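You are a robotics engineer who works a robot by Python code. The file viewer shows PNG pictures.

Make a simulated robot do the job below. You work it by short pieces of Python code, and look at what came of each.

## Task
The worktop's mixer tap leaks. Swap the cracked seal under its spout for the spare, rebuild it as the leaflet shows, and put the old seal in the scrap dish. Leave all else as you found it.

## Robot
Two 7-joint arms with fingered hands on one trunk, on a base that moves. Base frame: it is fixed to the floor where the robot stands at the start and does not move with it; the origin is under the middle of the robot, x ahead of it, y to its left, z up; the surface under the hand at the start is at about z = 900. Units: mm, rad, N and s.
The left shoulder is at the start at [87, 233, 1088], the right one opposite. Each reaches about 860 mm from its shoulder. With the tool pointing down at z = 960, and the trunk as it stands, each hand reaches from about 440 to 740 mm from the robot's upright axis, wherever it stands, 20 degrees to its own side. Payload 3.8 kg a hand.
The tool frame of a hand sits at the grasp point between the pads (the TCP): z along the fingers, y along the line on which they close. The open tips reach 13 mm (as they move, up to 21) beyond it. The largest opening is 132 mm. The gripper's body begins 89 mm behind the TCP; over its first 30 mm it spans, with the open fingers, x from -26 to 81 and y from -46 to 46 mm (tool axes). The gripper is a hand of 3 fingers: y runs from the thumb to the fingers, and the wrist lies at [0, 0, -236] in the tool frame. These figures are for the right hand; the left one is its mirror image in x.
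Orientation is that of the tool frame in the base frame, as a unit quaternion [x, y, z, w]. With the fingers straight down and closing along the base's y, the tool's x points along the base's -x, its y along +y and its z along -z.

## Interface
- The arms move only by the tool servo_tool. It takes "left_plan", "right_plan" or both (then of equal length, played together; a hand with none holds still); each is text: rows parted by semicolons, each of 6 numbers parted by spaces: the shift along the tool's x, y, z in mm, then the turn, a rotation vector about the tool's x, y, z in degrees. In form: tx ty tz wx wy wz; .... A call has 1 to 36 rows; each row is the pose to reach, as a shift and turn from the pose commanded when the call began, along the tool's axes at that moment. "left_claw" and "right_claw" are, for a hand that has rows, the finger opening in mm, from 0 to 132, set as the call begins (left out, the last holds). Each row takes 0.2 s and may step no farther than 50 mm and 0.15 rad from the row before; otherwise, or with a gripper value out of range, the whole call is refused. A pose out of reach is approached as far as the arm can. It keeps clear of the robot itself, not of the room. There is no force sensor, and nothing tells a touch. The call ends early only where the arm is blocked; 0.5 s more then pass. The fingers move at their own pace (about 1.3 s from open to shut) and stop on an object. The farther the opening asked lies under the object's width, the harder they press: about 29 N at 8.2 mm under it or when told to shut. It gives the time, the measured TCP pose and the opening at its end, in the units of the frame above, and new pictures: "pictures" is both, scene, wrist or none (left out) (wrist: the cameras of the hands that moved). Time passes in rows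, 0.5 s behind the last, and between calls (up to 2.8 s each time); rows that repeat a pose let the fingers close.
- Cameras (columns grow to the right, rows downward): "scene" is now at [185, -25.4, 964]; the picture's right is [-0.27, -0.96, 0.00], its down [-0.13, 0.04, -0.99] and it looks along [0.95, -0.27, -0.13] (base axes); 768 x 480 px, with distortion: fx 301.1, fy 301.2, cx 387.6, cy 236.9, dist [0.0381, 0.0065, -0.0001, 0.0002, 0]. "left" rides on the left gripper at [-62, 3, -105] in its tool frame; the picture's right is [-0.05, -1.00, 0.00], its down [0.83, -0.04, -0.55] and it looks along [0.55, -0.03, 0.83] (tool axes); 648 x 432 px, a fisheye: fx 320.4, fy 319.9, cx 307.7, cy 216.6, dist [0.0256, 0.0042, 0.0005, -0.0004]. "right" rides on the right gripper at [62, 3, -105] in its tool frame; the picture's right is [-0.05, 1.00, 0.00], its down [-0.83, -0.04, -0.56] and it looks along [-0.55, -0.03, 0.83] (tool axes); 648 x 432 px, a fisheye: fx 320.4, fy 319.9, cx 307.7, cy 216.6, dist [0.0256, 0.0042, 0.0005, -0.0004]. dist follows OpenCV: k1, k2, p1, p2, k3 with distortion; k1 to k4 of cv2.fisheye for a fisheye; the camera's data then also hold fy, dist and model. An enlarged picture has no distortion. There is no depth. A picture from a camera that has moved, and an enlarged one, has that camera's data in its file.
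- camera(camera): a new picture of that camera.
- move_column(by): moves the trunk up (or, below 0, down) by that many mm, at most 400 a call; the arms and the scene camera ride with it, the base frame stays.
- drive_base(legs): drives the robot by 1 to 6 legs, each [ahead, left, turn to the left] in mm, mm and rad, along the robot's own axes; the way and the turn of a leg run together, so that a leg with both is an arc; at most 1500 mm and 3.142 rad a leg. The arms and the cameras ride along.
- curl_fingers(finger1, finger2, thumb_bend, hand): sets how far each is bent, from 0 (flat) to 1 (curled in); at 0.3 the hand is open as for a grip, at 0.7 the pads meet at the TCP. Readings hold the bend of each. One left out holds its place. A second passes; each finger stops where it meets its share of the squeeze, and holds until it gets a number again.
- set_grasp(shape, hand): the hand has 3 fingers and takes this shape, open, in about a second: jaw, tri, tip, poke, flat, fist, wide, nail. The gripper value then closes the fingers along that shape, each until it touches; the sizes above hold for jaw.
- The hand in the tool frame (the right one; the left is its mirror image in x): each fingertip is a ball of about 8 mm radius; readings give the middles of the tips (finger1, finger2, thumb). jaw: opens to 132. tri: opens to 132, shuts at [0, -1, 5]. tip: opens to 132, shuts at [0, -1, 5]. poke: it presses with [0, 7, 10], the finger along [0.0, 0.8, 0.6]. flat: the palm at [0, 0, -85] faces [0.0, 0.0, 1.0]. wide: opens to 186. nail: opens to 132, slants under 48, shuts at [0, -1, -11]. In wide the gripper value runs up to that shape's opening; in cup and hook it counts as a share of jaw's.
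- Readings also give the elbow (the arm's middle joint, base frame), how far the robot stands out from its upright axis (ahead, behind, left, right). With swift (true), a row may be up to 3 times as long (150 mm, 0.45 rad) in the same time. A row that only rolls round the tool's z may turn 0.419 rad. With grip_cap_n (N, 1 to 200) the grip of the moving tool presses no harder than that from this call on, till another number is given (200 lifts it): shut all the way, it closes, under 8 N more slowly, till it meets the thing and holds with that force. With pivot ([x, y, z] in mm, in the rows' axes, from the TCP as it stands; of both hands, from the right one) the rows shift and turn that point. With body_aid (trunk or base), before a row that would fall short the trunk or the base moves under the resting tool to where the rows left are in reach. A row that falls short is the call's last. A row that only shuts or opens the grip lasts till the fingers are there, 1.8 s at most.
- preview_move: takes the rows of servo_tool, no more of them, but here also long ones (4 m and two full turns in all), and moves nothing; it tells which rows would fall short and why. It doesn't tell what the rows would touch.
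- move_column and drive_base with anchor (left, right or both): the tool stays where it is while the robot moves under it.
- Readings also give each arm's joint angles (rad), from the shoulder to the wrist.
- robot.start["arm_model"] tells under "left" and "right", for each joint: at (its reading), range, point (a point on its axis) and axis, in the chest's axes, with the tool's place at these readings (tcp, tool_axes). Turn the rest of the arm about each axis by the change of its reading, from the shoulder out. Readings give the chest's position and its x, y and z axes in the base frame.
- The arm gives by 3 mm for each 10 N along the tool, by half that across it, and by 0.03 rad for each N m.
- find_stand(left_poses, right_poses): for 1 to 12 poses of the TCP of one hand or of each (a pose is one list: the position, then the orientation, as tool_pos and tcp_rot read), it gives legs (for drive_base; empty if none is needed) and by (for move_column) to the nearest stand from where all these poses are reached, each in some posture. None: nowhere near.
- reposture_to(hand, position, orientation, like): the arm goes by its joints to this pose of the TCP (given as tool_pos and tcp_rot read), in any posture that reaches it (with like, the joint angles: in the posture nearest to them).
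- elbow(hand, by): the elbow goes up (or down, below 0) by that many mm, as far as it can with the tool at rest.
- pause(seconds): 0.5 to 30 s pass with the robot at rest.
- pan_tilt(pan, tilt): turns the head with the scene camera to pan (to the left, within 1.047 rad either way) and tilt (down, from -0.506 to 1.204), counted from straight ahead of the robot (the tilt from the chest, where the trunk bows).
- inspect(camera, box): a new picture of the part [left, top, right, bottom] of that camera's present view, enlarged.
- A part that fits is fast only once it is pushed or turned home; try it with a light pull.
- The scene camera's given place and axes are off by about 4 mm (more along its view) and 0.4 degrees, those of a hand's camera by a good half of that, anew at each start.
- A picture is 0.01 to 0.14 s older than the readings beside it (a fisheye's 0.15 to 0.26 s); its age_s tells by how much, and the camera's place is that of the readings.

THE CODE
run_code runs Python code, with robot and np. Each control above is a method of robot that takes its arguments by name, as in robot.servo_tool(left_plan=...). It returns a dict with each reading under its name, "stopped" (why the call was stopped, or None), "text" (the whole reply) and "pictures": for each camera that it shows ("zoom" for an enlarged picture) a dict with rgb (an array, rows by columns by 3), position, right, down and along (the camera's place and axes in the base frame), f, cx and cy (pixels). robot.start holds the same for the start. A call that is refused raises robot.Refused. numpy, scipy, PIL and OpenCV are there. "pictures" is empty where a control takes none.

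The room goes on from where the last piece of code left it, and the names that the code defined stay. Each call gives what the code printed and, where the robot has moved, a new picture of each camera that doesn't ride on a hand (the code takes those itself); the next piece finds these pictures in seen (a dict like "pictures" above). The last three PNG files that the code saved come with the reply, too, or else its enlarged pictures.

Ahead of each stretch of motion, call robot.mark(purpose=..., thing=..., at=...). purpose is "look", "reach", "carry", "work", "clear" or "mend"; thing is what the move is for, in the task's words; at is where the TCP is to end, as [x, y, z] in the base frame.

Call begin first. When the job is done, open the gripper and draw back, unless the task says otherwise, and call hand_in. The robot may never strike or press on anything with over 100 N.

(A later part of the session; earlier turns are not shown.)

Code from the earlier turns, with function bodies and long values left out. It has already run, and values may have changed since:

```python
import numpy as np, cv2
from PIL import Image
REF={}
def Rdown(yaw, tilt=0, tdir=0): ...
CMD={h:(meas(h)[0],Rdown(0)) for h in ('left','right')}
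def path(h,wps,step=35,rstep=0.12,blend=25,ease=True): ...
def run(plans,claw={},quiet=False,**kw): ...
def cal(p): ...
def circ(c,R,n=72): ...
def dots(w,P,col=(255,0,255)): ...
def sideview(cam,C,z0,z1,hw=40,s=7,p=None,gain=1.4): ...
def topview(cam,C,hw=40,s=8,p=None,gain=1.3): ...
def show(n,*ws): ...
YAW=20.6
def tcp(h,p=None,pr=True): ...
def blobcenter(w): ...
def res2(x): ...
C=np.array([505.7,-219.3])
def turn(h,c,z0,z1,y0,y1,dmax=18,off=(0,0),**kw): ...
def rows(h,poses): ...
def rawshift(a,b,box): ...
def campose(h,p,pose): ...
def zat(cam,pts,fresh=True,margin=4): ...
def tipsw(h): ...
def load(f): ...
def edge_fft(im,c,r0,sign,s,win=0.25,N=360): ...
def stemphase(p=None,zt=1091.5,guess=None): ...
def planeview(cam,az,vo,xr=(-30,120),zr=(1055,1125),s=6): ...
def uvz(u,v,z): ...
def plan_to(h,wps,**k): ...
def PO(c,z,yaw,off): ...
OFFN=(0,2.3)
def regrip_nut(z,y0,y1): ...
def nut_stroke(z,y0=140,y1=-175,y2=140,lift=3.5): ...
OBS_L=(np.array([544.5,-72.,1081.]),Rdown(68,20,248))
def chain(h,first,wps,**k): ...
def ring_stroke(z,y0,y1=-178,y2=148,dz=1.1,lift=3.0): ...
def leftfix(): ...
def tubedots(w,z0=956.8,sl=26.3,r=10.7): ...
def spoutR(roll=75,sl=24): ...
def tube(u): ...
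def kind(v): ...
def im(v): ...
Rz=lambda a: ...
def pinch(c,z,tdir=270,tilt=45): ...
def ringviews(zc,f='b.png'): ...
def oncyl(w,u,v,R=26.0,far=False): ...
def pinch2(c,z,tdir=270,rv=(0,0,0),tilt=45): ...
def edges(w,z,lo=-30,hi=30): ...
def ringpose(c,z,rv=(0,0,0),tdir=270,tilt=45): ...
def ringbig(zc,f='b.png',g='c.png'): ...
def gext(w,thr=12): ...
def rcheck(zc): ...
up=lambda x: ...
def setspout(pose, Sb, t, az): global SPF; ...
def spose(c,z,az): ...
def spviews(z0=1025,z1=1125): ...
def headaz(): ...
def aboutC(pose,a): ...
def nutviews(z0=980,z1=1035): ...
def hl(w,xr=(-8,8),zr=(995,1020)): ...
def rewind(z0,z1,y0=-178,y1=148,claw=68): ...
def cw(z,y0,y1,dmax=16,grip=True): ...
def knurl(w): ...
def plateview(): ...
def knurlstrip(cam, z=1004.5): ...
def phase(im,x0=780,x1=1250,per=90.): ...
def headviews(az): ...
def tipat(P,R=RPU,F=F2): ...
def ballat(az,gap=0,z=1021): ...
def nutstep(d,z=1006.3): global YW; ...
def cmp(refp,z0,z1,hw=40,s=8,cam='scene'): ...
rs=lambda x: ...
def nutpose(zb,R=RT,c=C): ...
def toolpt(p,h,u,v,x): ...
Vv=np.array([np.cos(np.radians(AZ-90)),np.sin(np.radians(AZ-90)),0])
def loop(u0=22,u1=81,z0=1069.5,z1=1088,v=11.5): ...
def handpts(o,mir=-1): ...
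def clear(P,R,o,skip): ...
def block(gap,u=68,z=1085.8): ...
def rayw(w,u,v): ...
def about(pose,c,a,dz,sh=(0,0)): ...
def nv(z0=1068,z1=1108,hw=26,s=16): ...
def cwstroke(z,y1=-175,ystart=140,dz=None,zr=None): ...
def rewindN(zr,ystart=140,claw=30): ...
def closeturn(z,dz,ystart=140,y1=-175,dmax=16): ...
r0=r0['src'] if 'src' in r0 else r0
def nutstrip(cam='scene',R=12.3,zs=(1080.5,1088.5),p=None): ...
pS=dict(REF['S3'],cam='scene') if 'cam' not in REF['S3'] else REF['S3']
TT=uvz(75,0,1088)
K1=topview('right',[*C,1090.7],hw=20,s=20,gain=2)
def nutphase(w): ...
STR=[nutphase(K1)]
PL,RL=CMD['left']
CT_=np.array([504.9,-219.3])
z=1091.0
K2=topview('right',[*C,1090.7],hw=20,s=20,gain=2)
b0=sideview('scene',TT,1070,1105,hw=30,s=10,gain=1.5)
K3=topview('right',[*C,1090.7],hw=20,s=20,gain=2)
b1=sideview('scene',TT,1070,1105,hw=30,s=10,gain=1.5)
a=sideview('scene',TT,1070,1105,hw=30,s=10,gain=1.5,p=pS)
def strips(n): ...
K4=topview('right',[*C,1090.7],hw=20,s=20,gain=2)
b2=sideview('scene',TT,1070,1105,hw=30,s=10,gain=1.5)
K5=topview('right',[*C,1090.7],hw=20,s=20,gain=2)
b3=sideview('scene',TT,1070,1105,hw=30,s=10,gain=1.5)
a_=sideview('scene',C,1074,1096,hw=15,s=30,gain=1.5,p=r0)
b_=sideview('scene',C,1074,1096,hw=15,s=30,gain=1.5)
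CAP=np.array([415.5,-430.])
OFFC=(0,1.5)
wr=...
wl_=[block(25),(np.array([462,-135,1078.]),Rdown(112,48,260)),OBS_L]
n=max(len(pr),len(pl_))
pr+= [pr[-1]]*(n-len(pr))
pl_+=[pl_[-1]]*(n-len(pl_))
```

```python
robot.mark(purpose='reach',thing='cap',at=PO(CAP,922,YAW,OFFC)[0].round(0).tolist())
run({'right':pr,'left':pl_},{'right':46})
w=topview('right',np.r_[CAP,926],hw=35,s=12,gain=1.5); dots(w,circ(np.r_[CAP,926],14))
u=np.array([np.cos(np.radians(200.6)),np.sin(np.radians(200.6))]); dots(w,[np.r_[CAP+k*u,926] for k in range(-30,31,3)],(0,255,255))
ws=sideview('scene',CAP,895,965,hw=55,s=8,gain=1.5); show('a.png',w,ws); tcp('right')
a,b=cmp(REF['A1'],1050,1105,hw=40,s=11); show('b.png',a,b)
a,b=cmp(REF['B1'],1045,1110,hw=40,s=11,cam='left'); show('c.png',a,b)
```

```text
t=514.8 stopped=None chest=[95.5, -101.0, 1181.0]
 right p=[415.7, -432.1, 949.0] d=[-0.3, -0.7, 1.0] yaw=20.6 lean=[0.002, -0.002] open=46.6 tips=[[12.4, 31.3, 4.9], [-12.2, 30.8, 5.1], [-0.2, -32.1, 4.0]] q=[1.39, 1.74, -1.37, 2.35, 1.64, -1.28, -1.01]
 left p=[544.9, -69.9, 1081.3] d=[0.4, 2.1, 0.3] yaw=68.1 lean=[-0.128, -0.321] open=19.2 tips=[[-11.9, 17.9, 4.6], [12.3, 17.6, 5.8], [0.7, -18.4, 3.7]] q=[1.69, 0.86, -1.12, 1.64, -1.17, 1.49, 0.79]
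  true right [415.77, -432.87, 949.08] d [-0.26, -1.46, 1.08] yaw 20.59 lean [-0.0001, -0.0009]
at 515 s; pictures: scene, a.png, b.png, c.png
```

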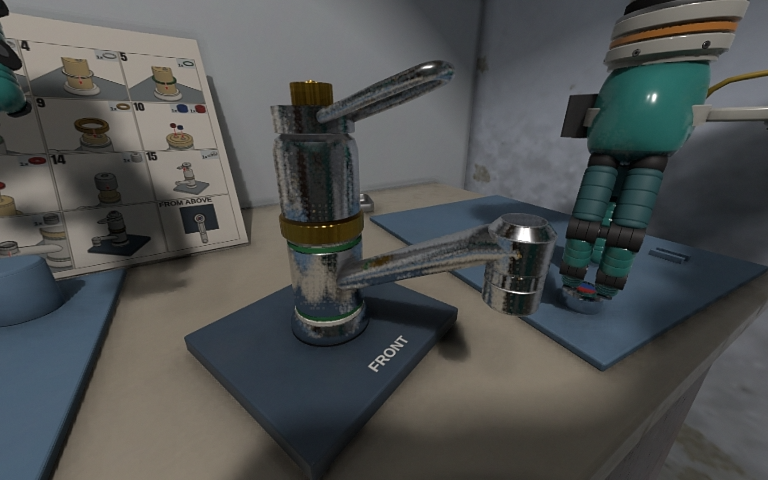

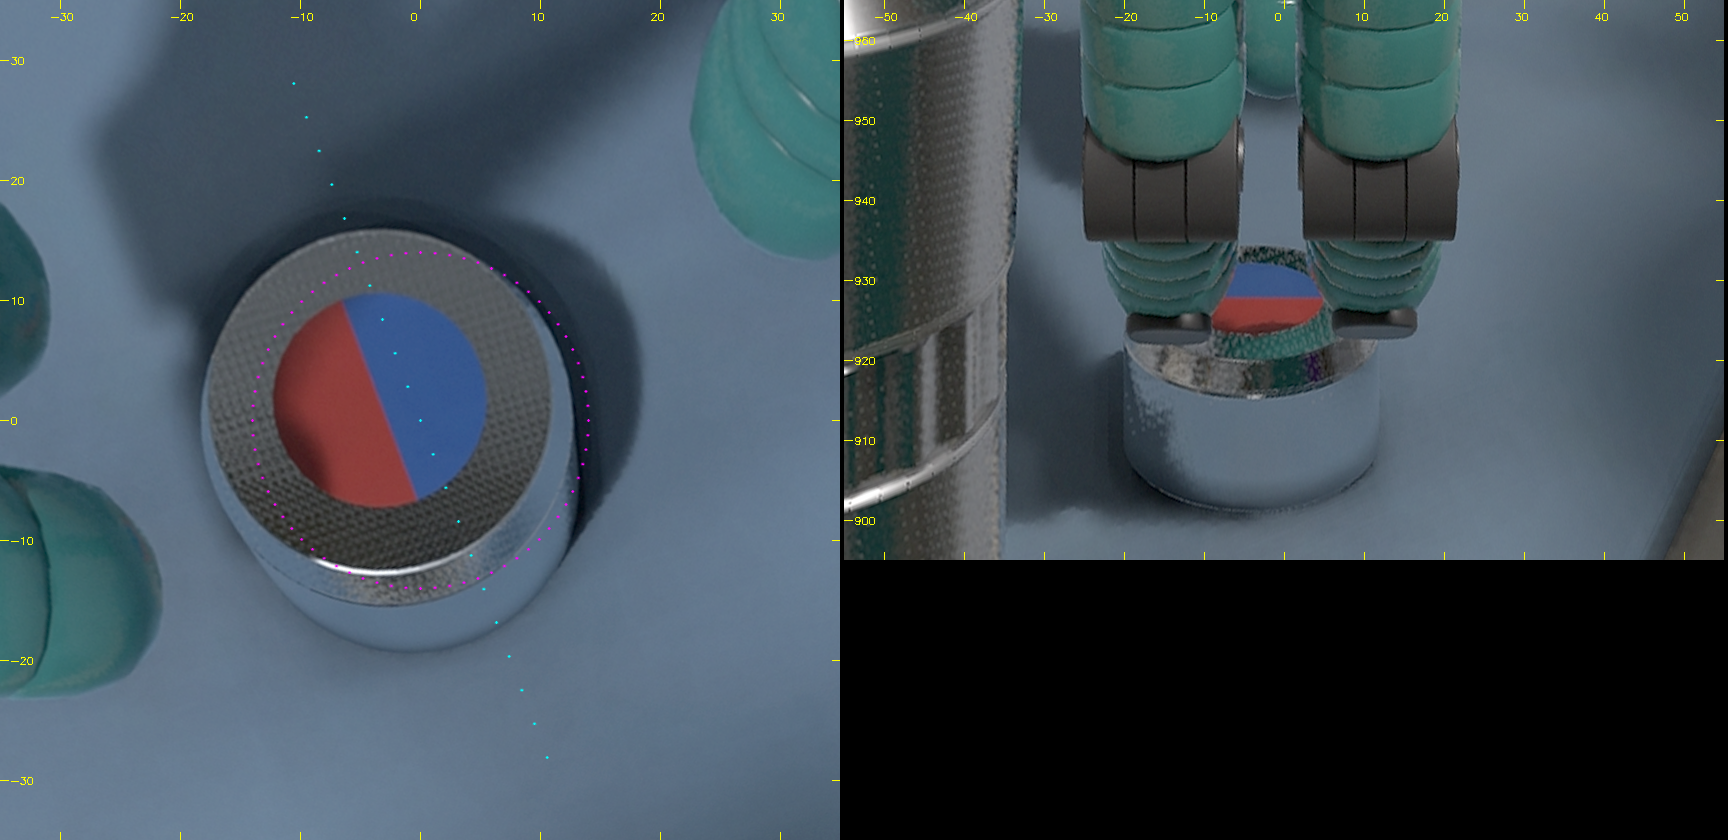

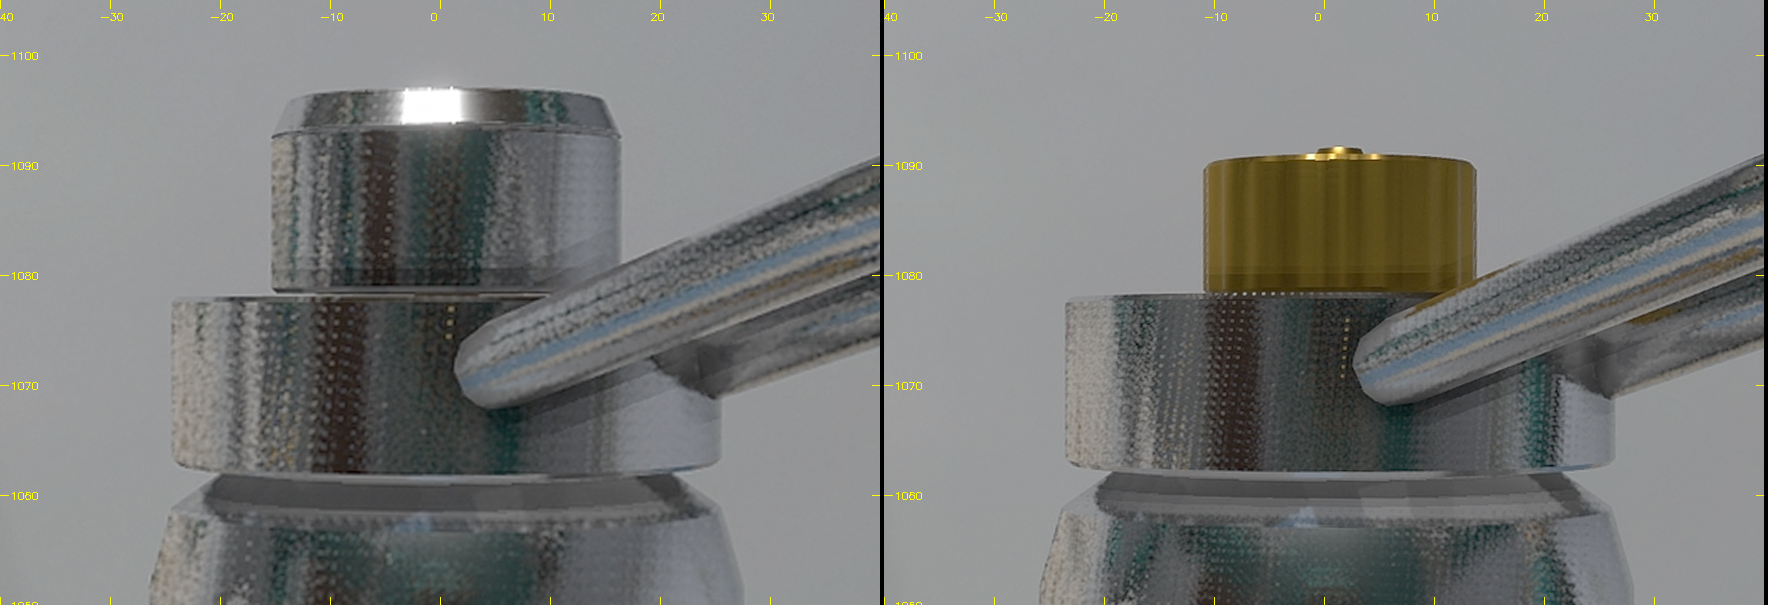

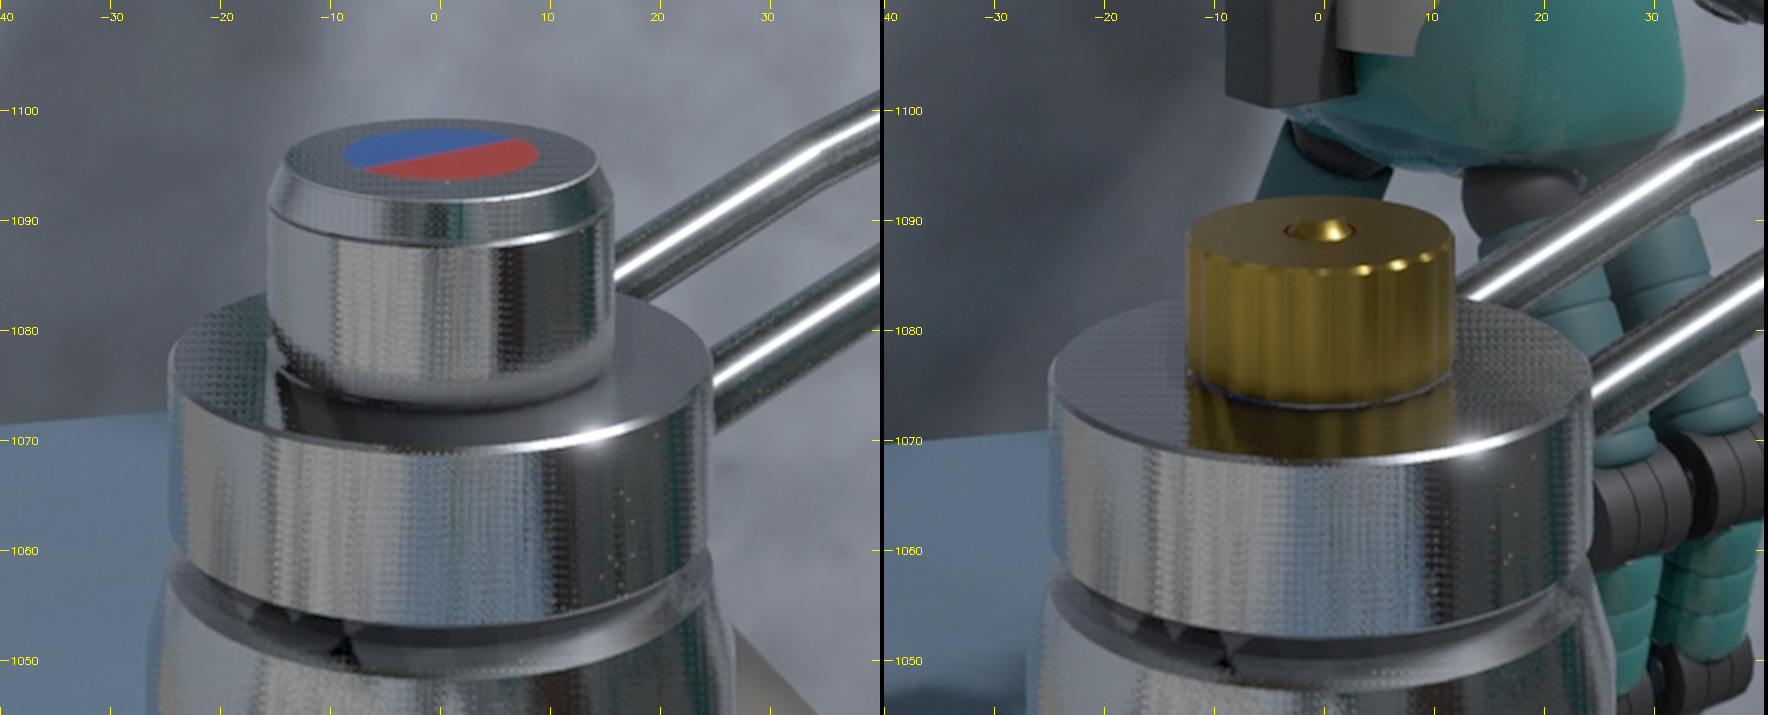

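```python
CAP2=CAP+[1.8,3.2]
run({'right':[PO(CAP+[1.2,2.2],944,YAW,OFFC),PO(CAP2,937,YAW,OFFC),PO(CAP2,930,YAW,OFFC),PO(CAP2,925,YAW,OFFC),PO(CAP2,922.6,YAW,OFFC)]},{'right':42}); tcp('right')
w=topview('right',np.r_[CAP2,926],hw=35,s=12,gain=1.5); dots(w,circ(np.r_[CAP2,926],14))
ws=sideview('scene',CAP2,895,965,hw=55,s=8,gain=1.5); show('a.png',w,ws)
```

```text
t=516.1 stopped=None chest=[95.8, -101.0, 1181.0]
 right p=[417.9, -429.4, 922.1] d=[0.1, -1.2, -0.5] yaw=20.6 lean=[0.0, -0.002] open=41.9 tips=[[11.5, 27.7, 5.0], [-12.4, 28.5, 4.8], [0.8, -30.7, 4.1]] q=[1.33, 1.69, -1.4, 2.34, 1.57, -1.24, -0.98]
  true right [420.09, -429.81, 921.67] d [2.26, -1.6, -0.93] yaw 20.49 lean [-0.0021, -0.0002]
at 516 s; pictures: scene, a.png
```

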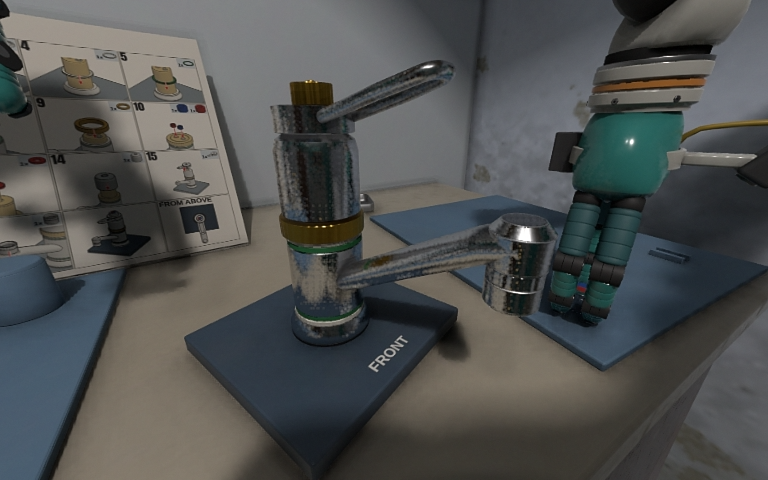

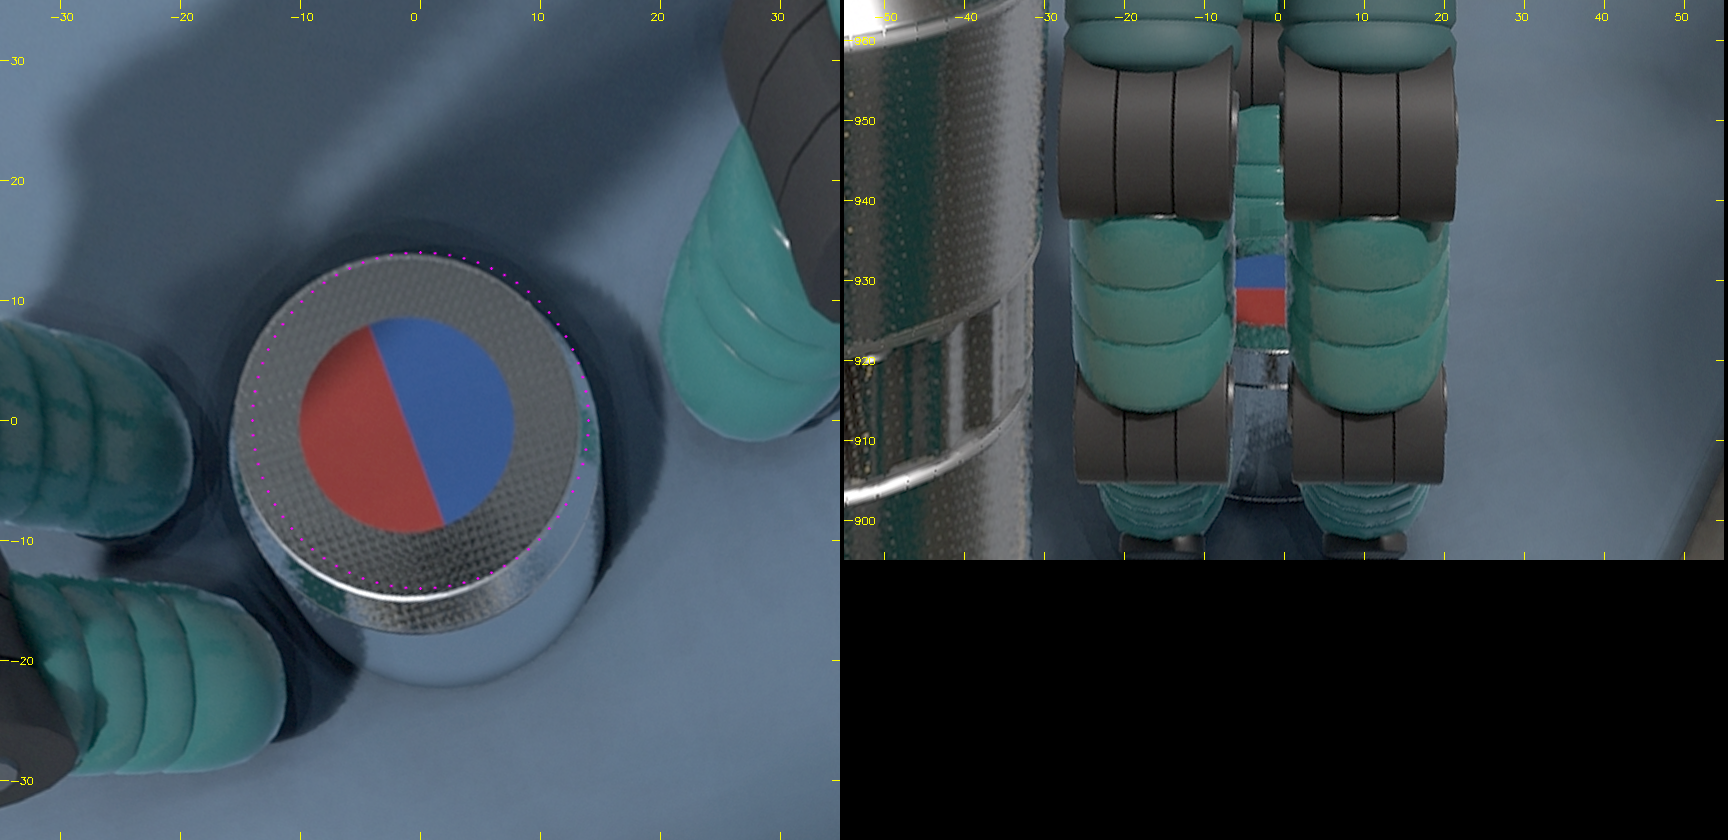

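```python
CAP3=CAP2+[-0.4,0.8]
r=run({'right':[PO(CAP3,923.8,YAW,OFFC)]*4},{'right':16})
w=topview('right',np.r_[CAP3,927],hw=35,s=10,gain=1.5); dots(w,circ(np.r_[CAP3,927],14)); tcp('right')
if 20<r['right_opening']<32:
    robot.mark(purpose='carry',thing='cap',at=PO(C,1091,YAW,OFFC)[0].round(0).tolist())
    CV=C+[-0.5,-0.3]
    wps=[PO(CAP3,965,YAW,OFFC),PO((462,-345),1085,YAW,OFFC),PO(CV+[-6,-32],1126,YAW,OFFC),PO(CV,1124,YAW,OFFC),PO(CV,1108,YAW,OFFC)]
    ps=path('right',wps,step=30,blend=14); print([(p_-np.r_[C,0]).round(0).tolist() for p_,R in ps[-8:]])
    run({'right':ps}); tcp('right')
    w2=topview('right',np.r_[C,1112],hw=35,s=10,gain=1.5); dots(w2,[np.r_[C+k*u,1112] for k in range(-30,31,3)],(0,255,255)); show('a.png',w,w2)
    w1=sideview('scene',C,1068,1125,hw=30,s=14,gain=1.5); w2=sideview('left',C,1068,1125,hw=30,s=14,gain=1.5); show('b.png',w1,w2)
else: show('a.png',w)
```

```text
t=517.2 stopped=None chest=[95.8, -100.9, 1181.0]
 right p=[417.9, -428.5, 923.6] d=[0.5, -1.1, -0.2] yaw=20.6 lean=[0.002, -0.002] open=24.3 tips=[[12.0, 21.0, 5.5], [-12.0, 18.8, 5.4], [0.3, -18.8, 2.6]] q=[1.34, 1.69, -1.39, 2.34, 1.57, -1.24, -0.97]
  true right [418.84, -428.36, 923.16] d [1.41, -0.95, -0.64] yaw 20.65 lean [-0.0022, -0.0004]
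[[-51.0, -141.0, 1064.0], [-42.0, -124.0, 1085.0], [-32.0, -99.0, 1097.0], [-22.0, -73.0, 1109.0], [-11.0, -47.0, 1120.0], [-3.0, -20.0, 1125.0], [-0.0, -2.0, 1118.0], [0.0, -2.0, 1108.0]]
t=520.3 stopped=None chest=[92.9, -100.9, 1183.0]
 right p=[505.2, -222.7, 1109.7] d=[-0.5, -1.7, 1.7] yaw=20.6 lean=[0.002, -0.002] open=23.8 tips=[[12.0, 21.0, 5.5], [-12.2, 18.1, 4.5], [0.3, -18.8, 2.6]] q=[1.83, 1.02, -1.21, 1.89, 1.92, -1.68, -0.64]
  true right [506.32, -222.0, 1107.77] d [0.59, -1.0, -0.23] yaw 20.59 lean [-0.0016, -0.0021]
at 520 s; pictures: scene, a.png, b.png
```

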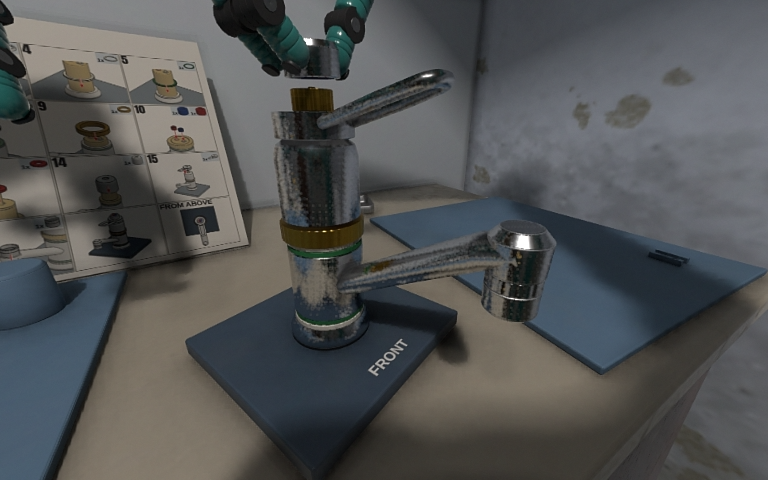

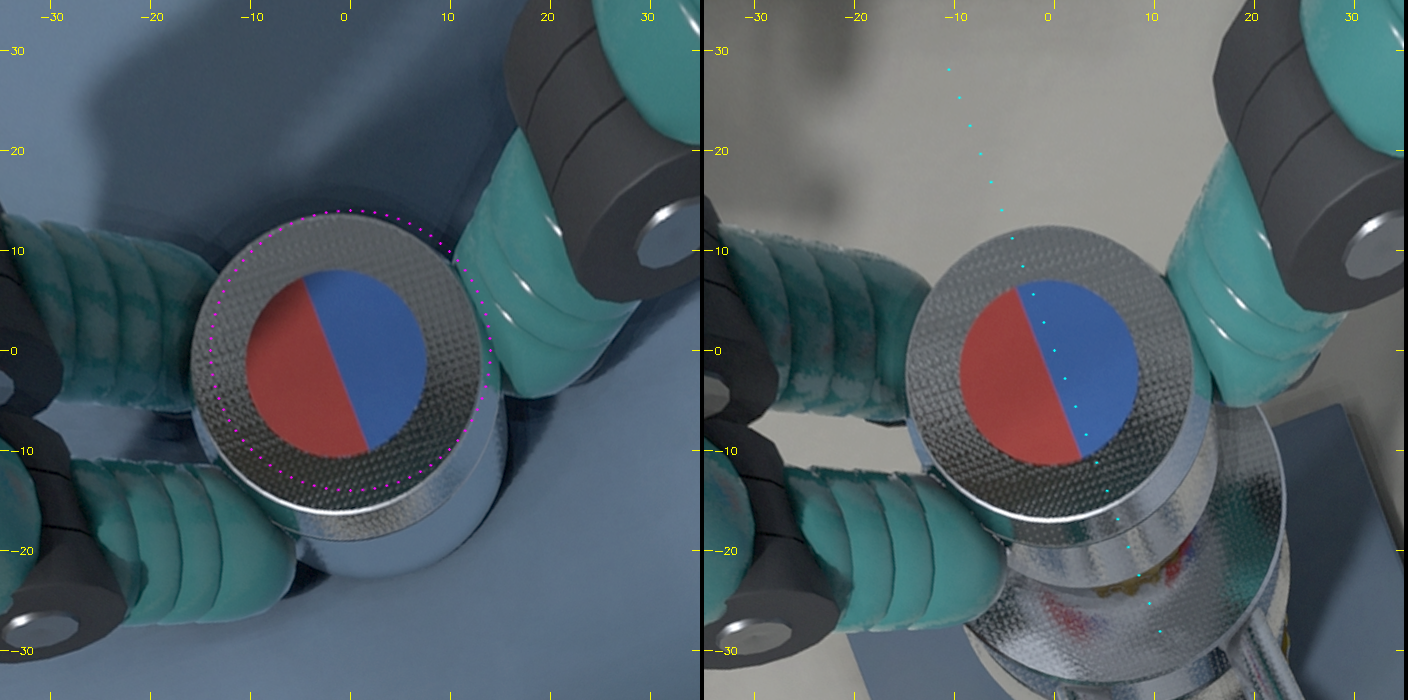

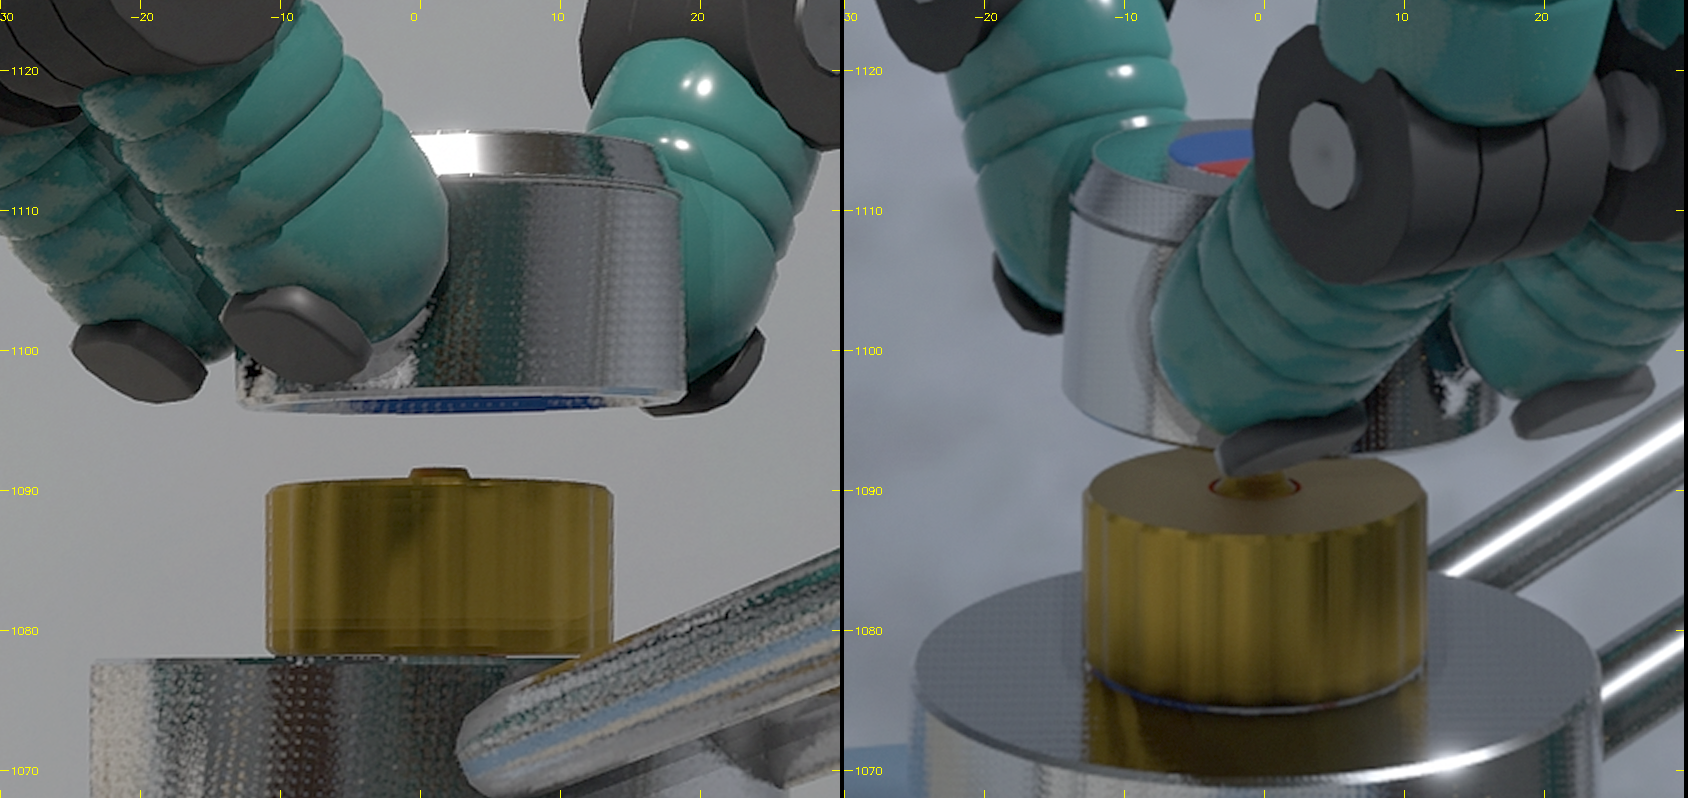

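```python
P0,R0=CMD['right']
Cb=np.r_[C+[-2.24,-0.85],1096.4]; locc=R0.T@(Cb-P0); print(locc)
RC=Rdown(YAW+0.3,2.2,135)
def cappose(zb,c=C): return (np.r_[c,zb]-RC@locc,RC)
c1=C+[-0.3,-0.2]
run({'right':[cappose(z_,c1) for z_ in (1095,1093,1090.5,1088)]}); tcp('right')
w1=sideview('scene',C,1068,1125,hw=30,s=14,gain=1.5); w2=sideview('left',C,1068,1125,hw=30,s=14,gain=1.5); show('b.png',w1,w2)
```

```text
[ 1.8223  1.5974 11.6   ]
t=521.4 stopped=None chest=[93.1, -100.9, 1183.0]
 right p=[508.3, -220.9, 1099.4] d=[0.3, -0.2, -0.1] yaw=21.1 lean=[-0.025, 0.026] open=23.6 tips=[[12.0, 21.0, 5.5], [-12.2, 18.1, 4.5], [-0.4, -19.1, 4.3]] q=[1.8, 1.02, -1.21, 1.87, 1.92, -1.66, -0.67]
  true right [509.23, -220.44, 1098.5] d [1.24, 0.22, -1.01] yaw 21.03 lean [-0.0238, 0.0235]
at 521 s; pictures: scene, b.png
```

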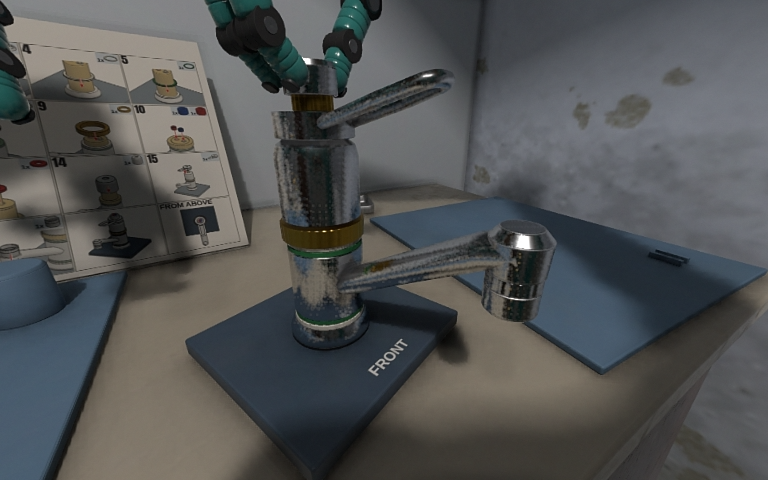

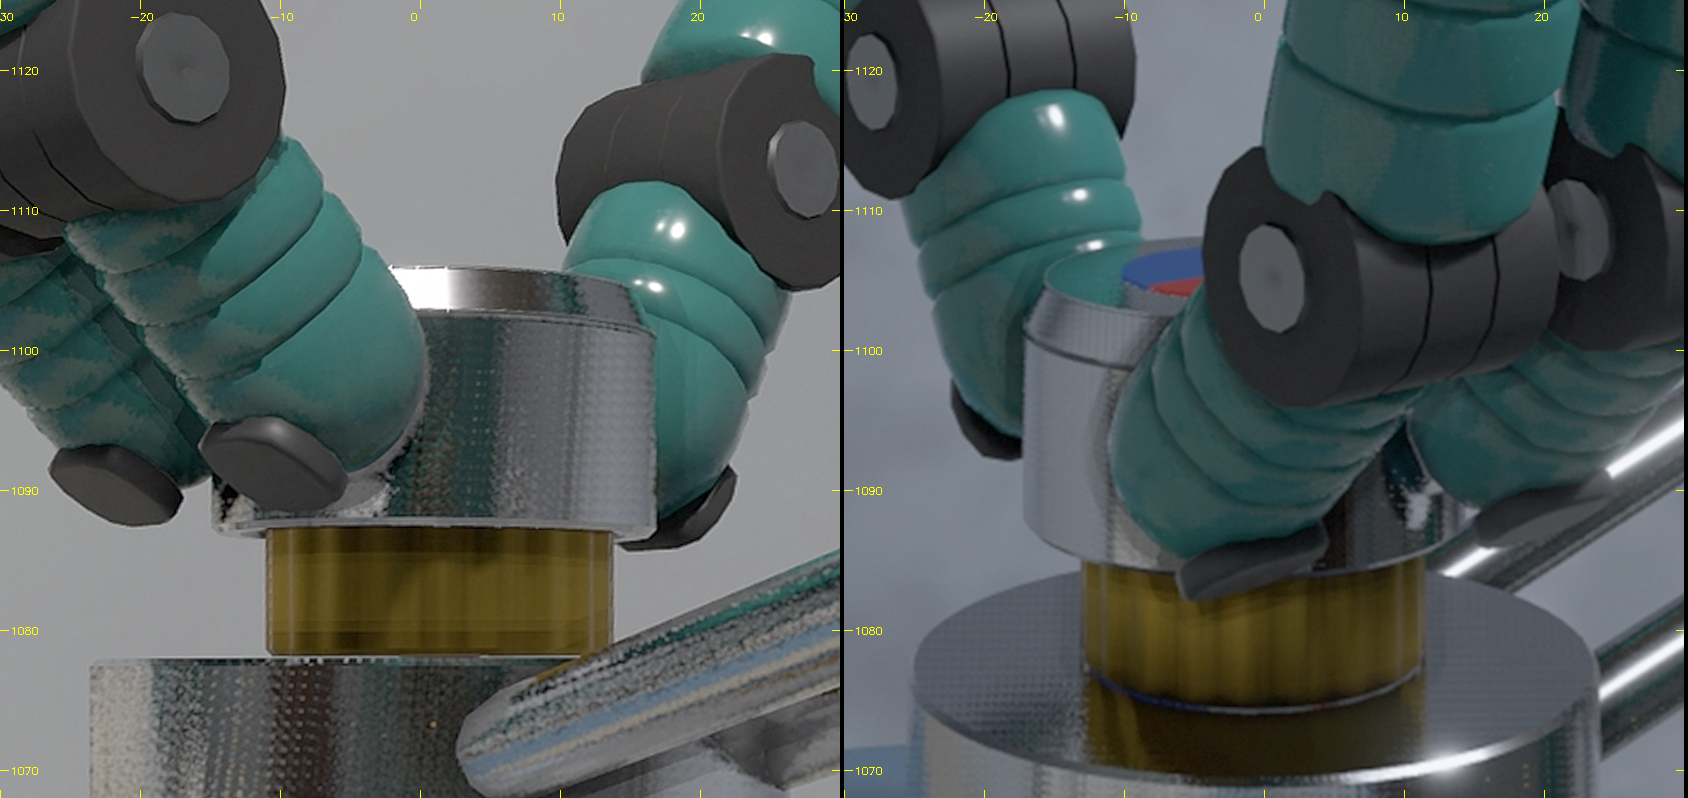

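```python
c2=c1+[-0.6,-0.15]
robot.mark(purpose='work',thing='cap',at=cappose(1078.5,c2)[0].round(0).tolist())
run({'right':[cappose(z_,c2) for z_ in (1085,1082,1079.5,1077.5,1076)]}); tcp('right')
wa=sideview('scene',C,1068,1108,hw=30,s=14,gain=1.5); wb=sideview('left',C,1068,1108,hw=30,s=14,gain=1.5); show('a.png',wa,wb)
robot.mark(purpose='clear',thing='cap',at=cappose(1082,c2)[0].round(0).tolist())
run({'right':[cappose(z_,c2) for z_ in (1078.5,1080,1082)]},{'right':46})
a,b=cmp(REF['A1'],1070,1102,hw=22,s=20); show('b.png',a,b)
a,b=cmp(REF['B1'],1065,1105,hw=26,s=16,cam='left'); show('c.png',a,b)
```

```text
t=522.9 stopped=None chest=[92.5, -100.8, 1183.0]
 right p=[507.0, -222.5, 1091.8] d=[-0.4, -1.7, 4.3] yaw=21.0 lean=[-0.025, 0.024] open=23.5 tips=[[12.0, 21.0, 5.5], [-12.2, 18.1, 4.5], [-0.2, -19.4, 3.5]] q=[1.78, 1.02, -1.21, 1.88, 1.91, -1.65, -0.66]
  true right [508.31, -223.12, 1090.58] d [0.92, -2.32, 3.07] yaw 21.06 lean [-0.0249, 0.0206]
t=524.0 stopped=None chest=[94.2, -101.1, 1183.5]
 right p=[507.1, -221.3, 1094.0] d=[-0.3, -0.5, 0.5] yaw=21.1 lean=[-0.025, 0.026] open=45.6 tips=[[12.1, 30.1, 5.0], [-12.2, 30.0, 5.5], [-0.1, -31.4, 3.2]] q=[1.8, 1.02, -1.23, 1.88, 1.92, -1.64, -0.67]
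at 524 s; pictures: scene, a.png, b.png, c.png
```

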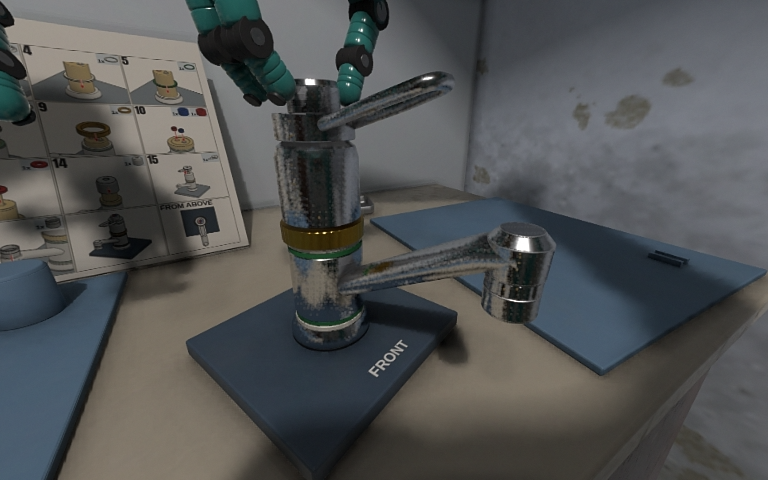

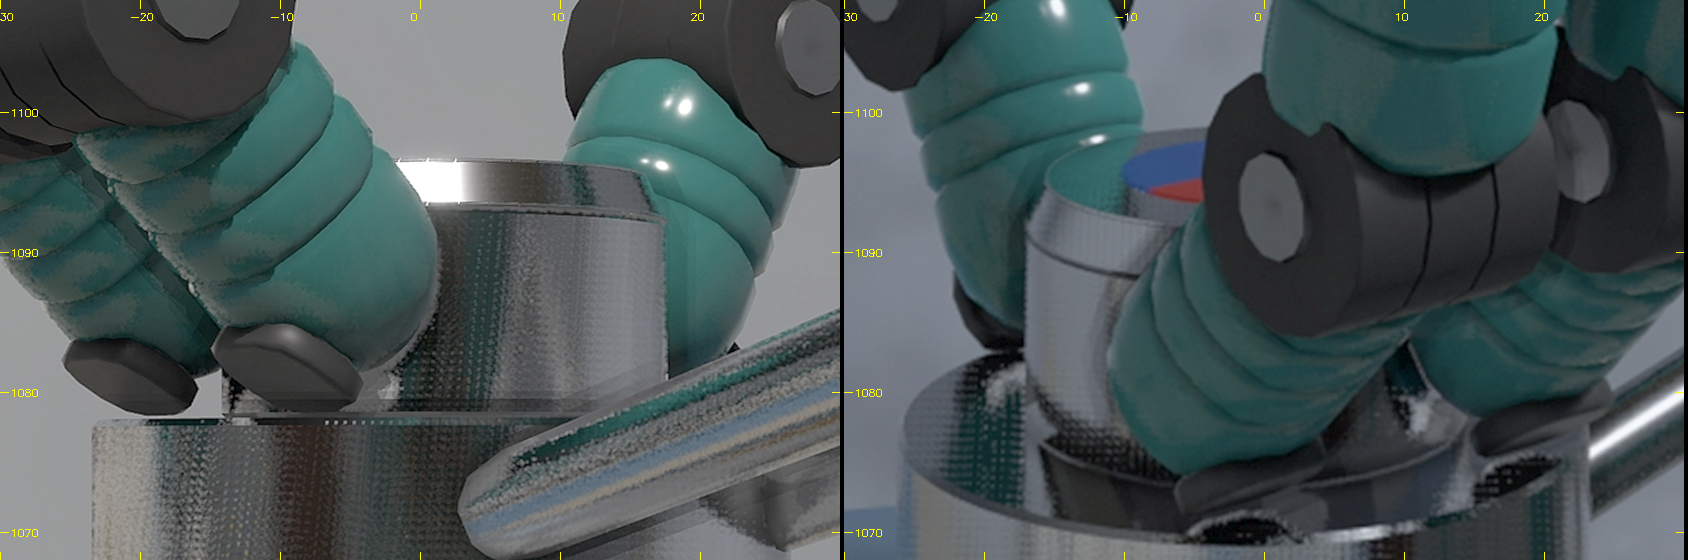

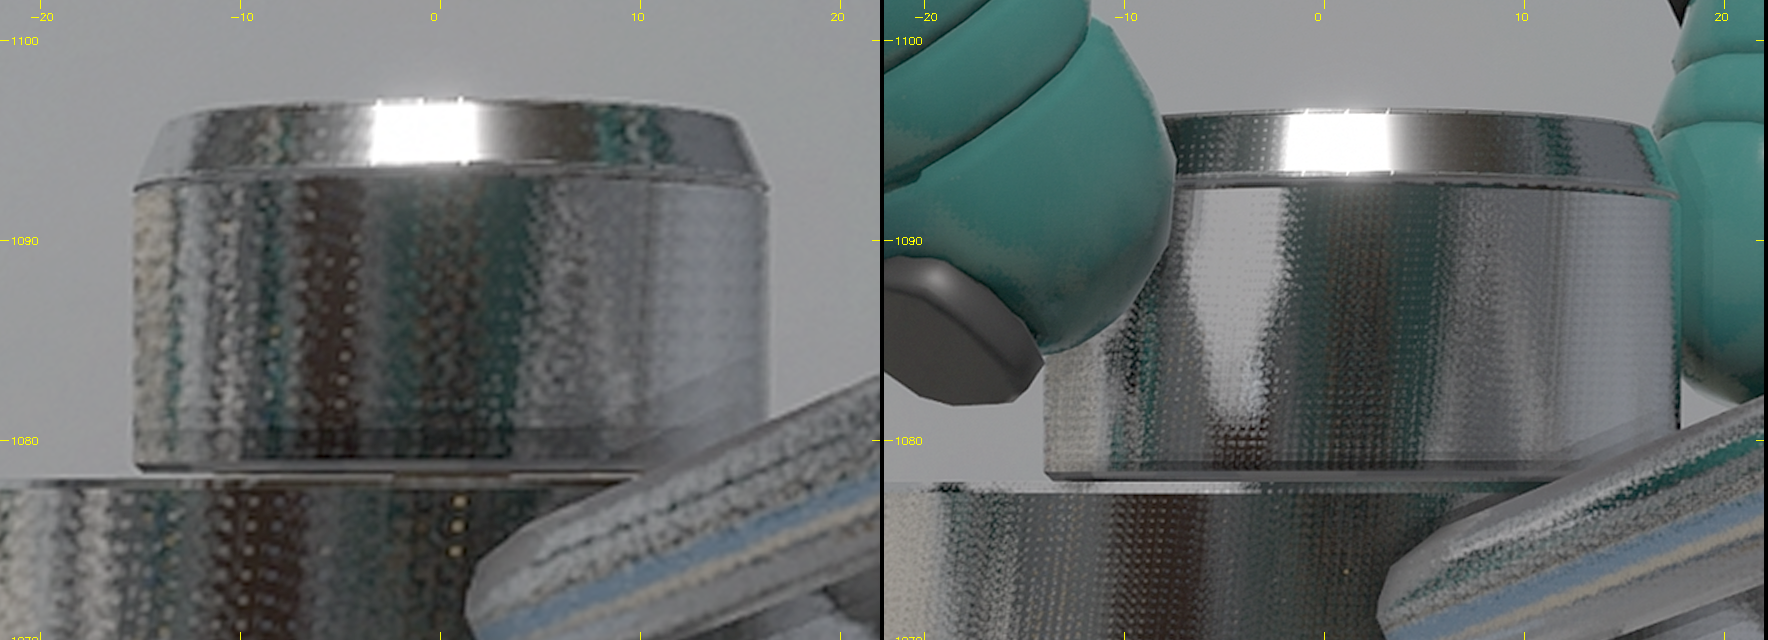

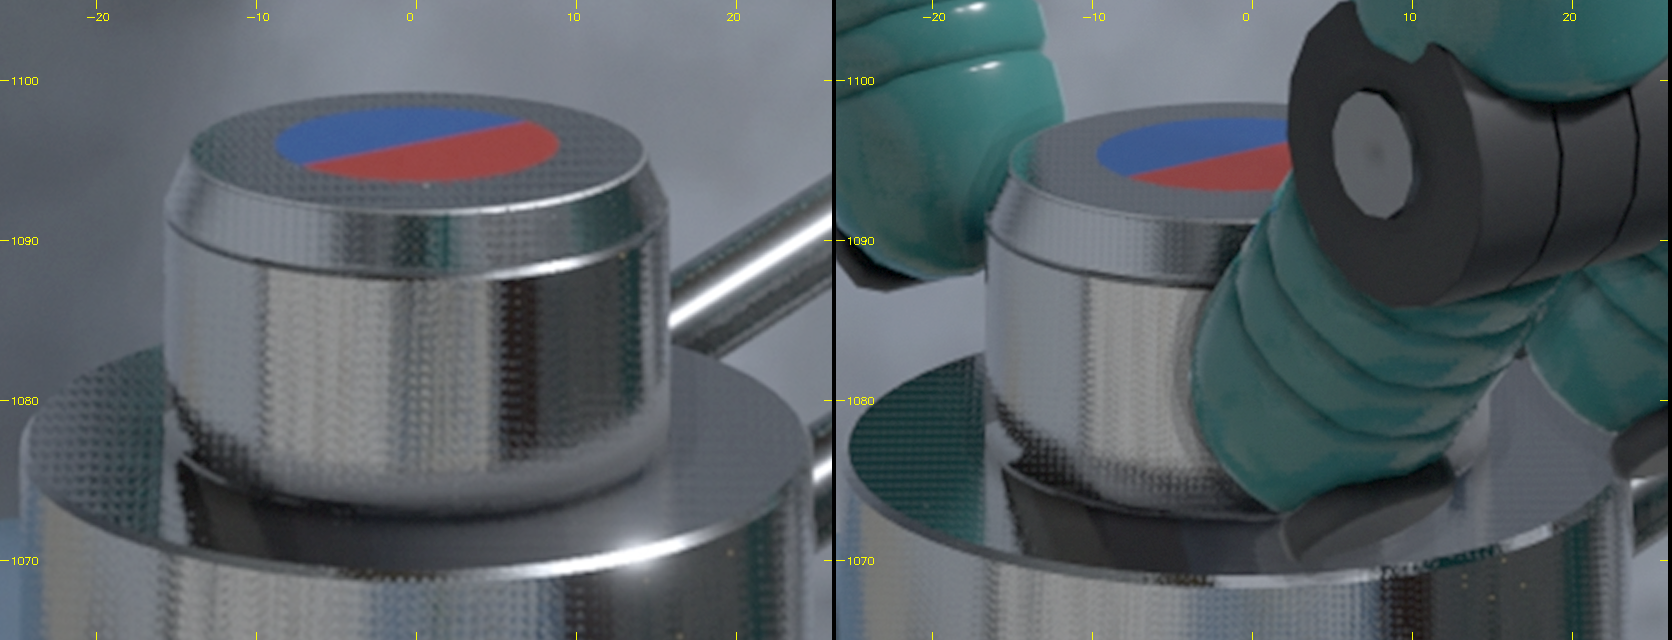

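```python
CP=np.array([505.2,-219.2]); of=(0,1.5)
robot.mark(purpose='work',thing='cap',at=[505,-221,1106])
run({'right':[cappose(1090,c2),PO(CP,1111,YAW,of),PO(CP,1115,YAW,of)]},quiet=True)
run({'right':[PO(CP,z_,YAW,of) for z_ in (1115,1114,1112,1109.5,1107,1104.5,1103.5)]},{'right':0}); tcp('right')
wa=sideview('scene',C,1068,1118,hw=30,s=14,gain=1.5); wb=sideview('left',C,1068,1118,hw=30,s=14,gain=1.5); show('a.png',wa,wb)
robot.mark(purpose='clear',thing='cap',at=[505,-221,1125])
run({'right':[PO(CP,z_,YAW,of) for z_ in (1110,1119,1125)]})
a,b=cmp(REF['A1'],1070,1102,hw=22,s=20); show('b.png',a,b)
a,b=cmp(REF['B1'],1065,1105,hw=26,s=16,cam='left'); show('c.png',a,b)
```

```text
t=528.6 stopped=None chest=[93.9, -101.0, 1183.5]
 right p=[505.5, -220.2, 1106.1] d=[-0.2, 0.4, 2.6] yaw=20.6 lean=[-0.0, 0.002] open=0.0 tips=[[11.5, 0.9, 3.1], [-11.3, 0.2, 2.8], [-0.7, -1.4, 0.9]] q=[1.83, 1.02, -1.22, 1.88, 1.92, -1.67, -0.64]
  true right [506.46, -221.61, 1104.79] d [0.73, -1.01, 1.29] yaw 20.73 lean [-0.0017, -0.0008]
t=529.6 stopped=None chest=[94.3, -101.2, 1183.5]
 right p=[506.2, -222.0, 1126.1] d=[0.5, -1.4, 1.1] yaw=20.6 lean=[-0.0, 0.002] open=0.0 tips=[[11.5, 0.9, 3.1], [-11.3, 0.2, 2.8], [-0.7, -1.4, 0.9]] q=[1.85, 1.02, -1.2, 1.86, 1.94, -1.71, -0.65]
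at 530 s; pictures: scene, a.png, b.png, c.png
```

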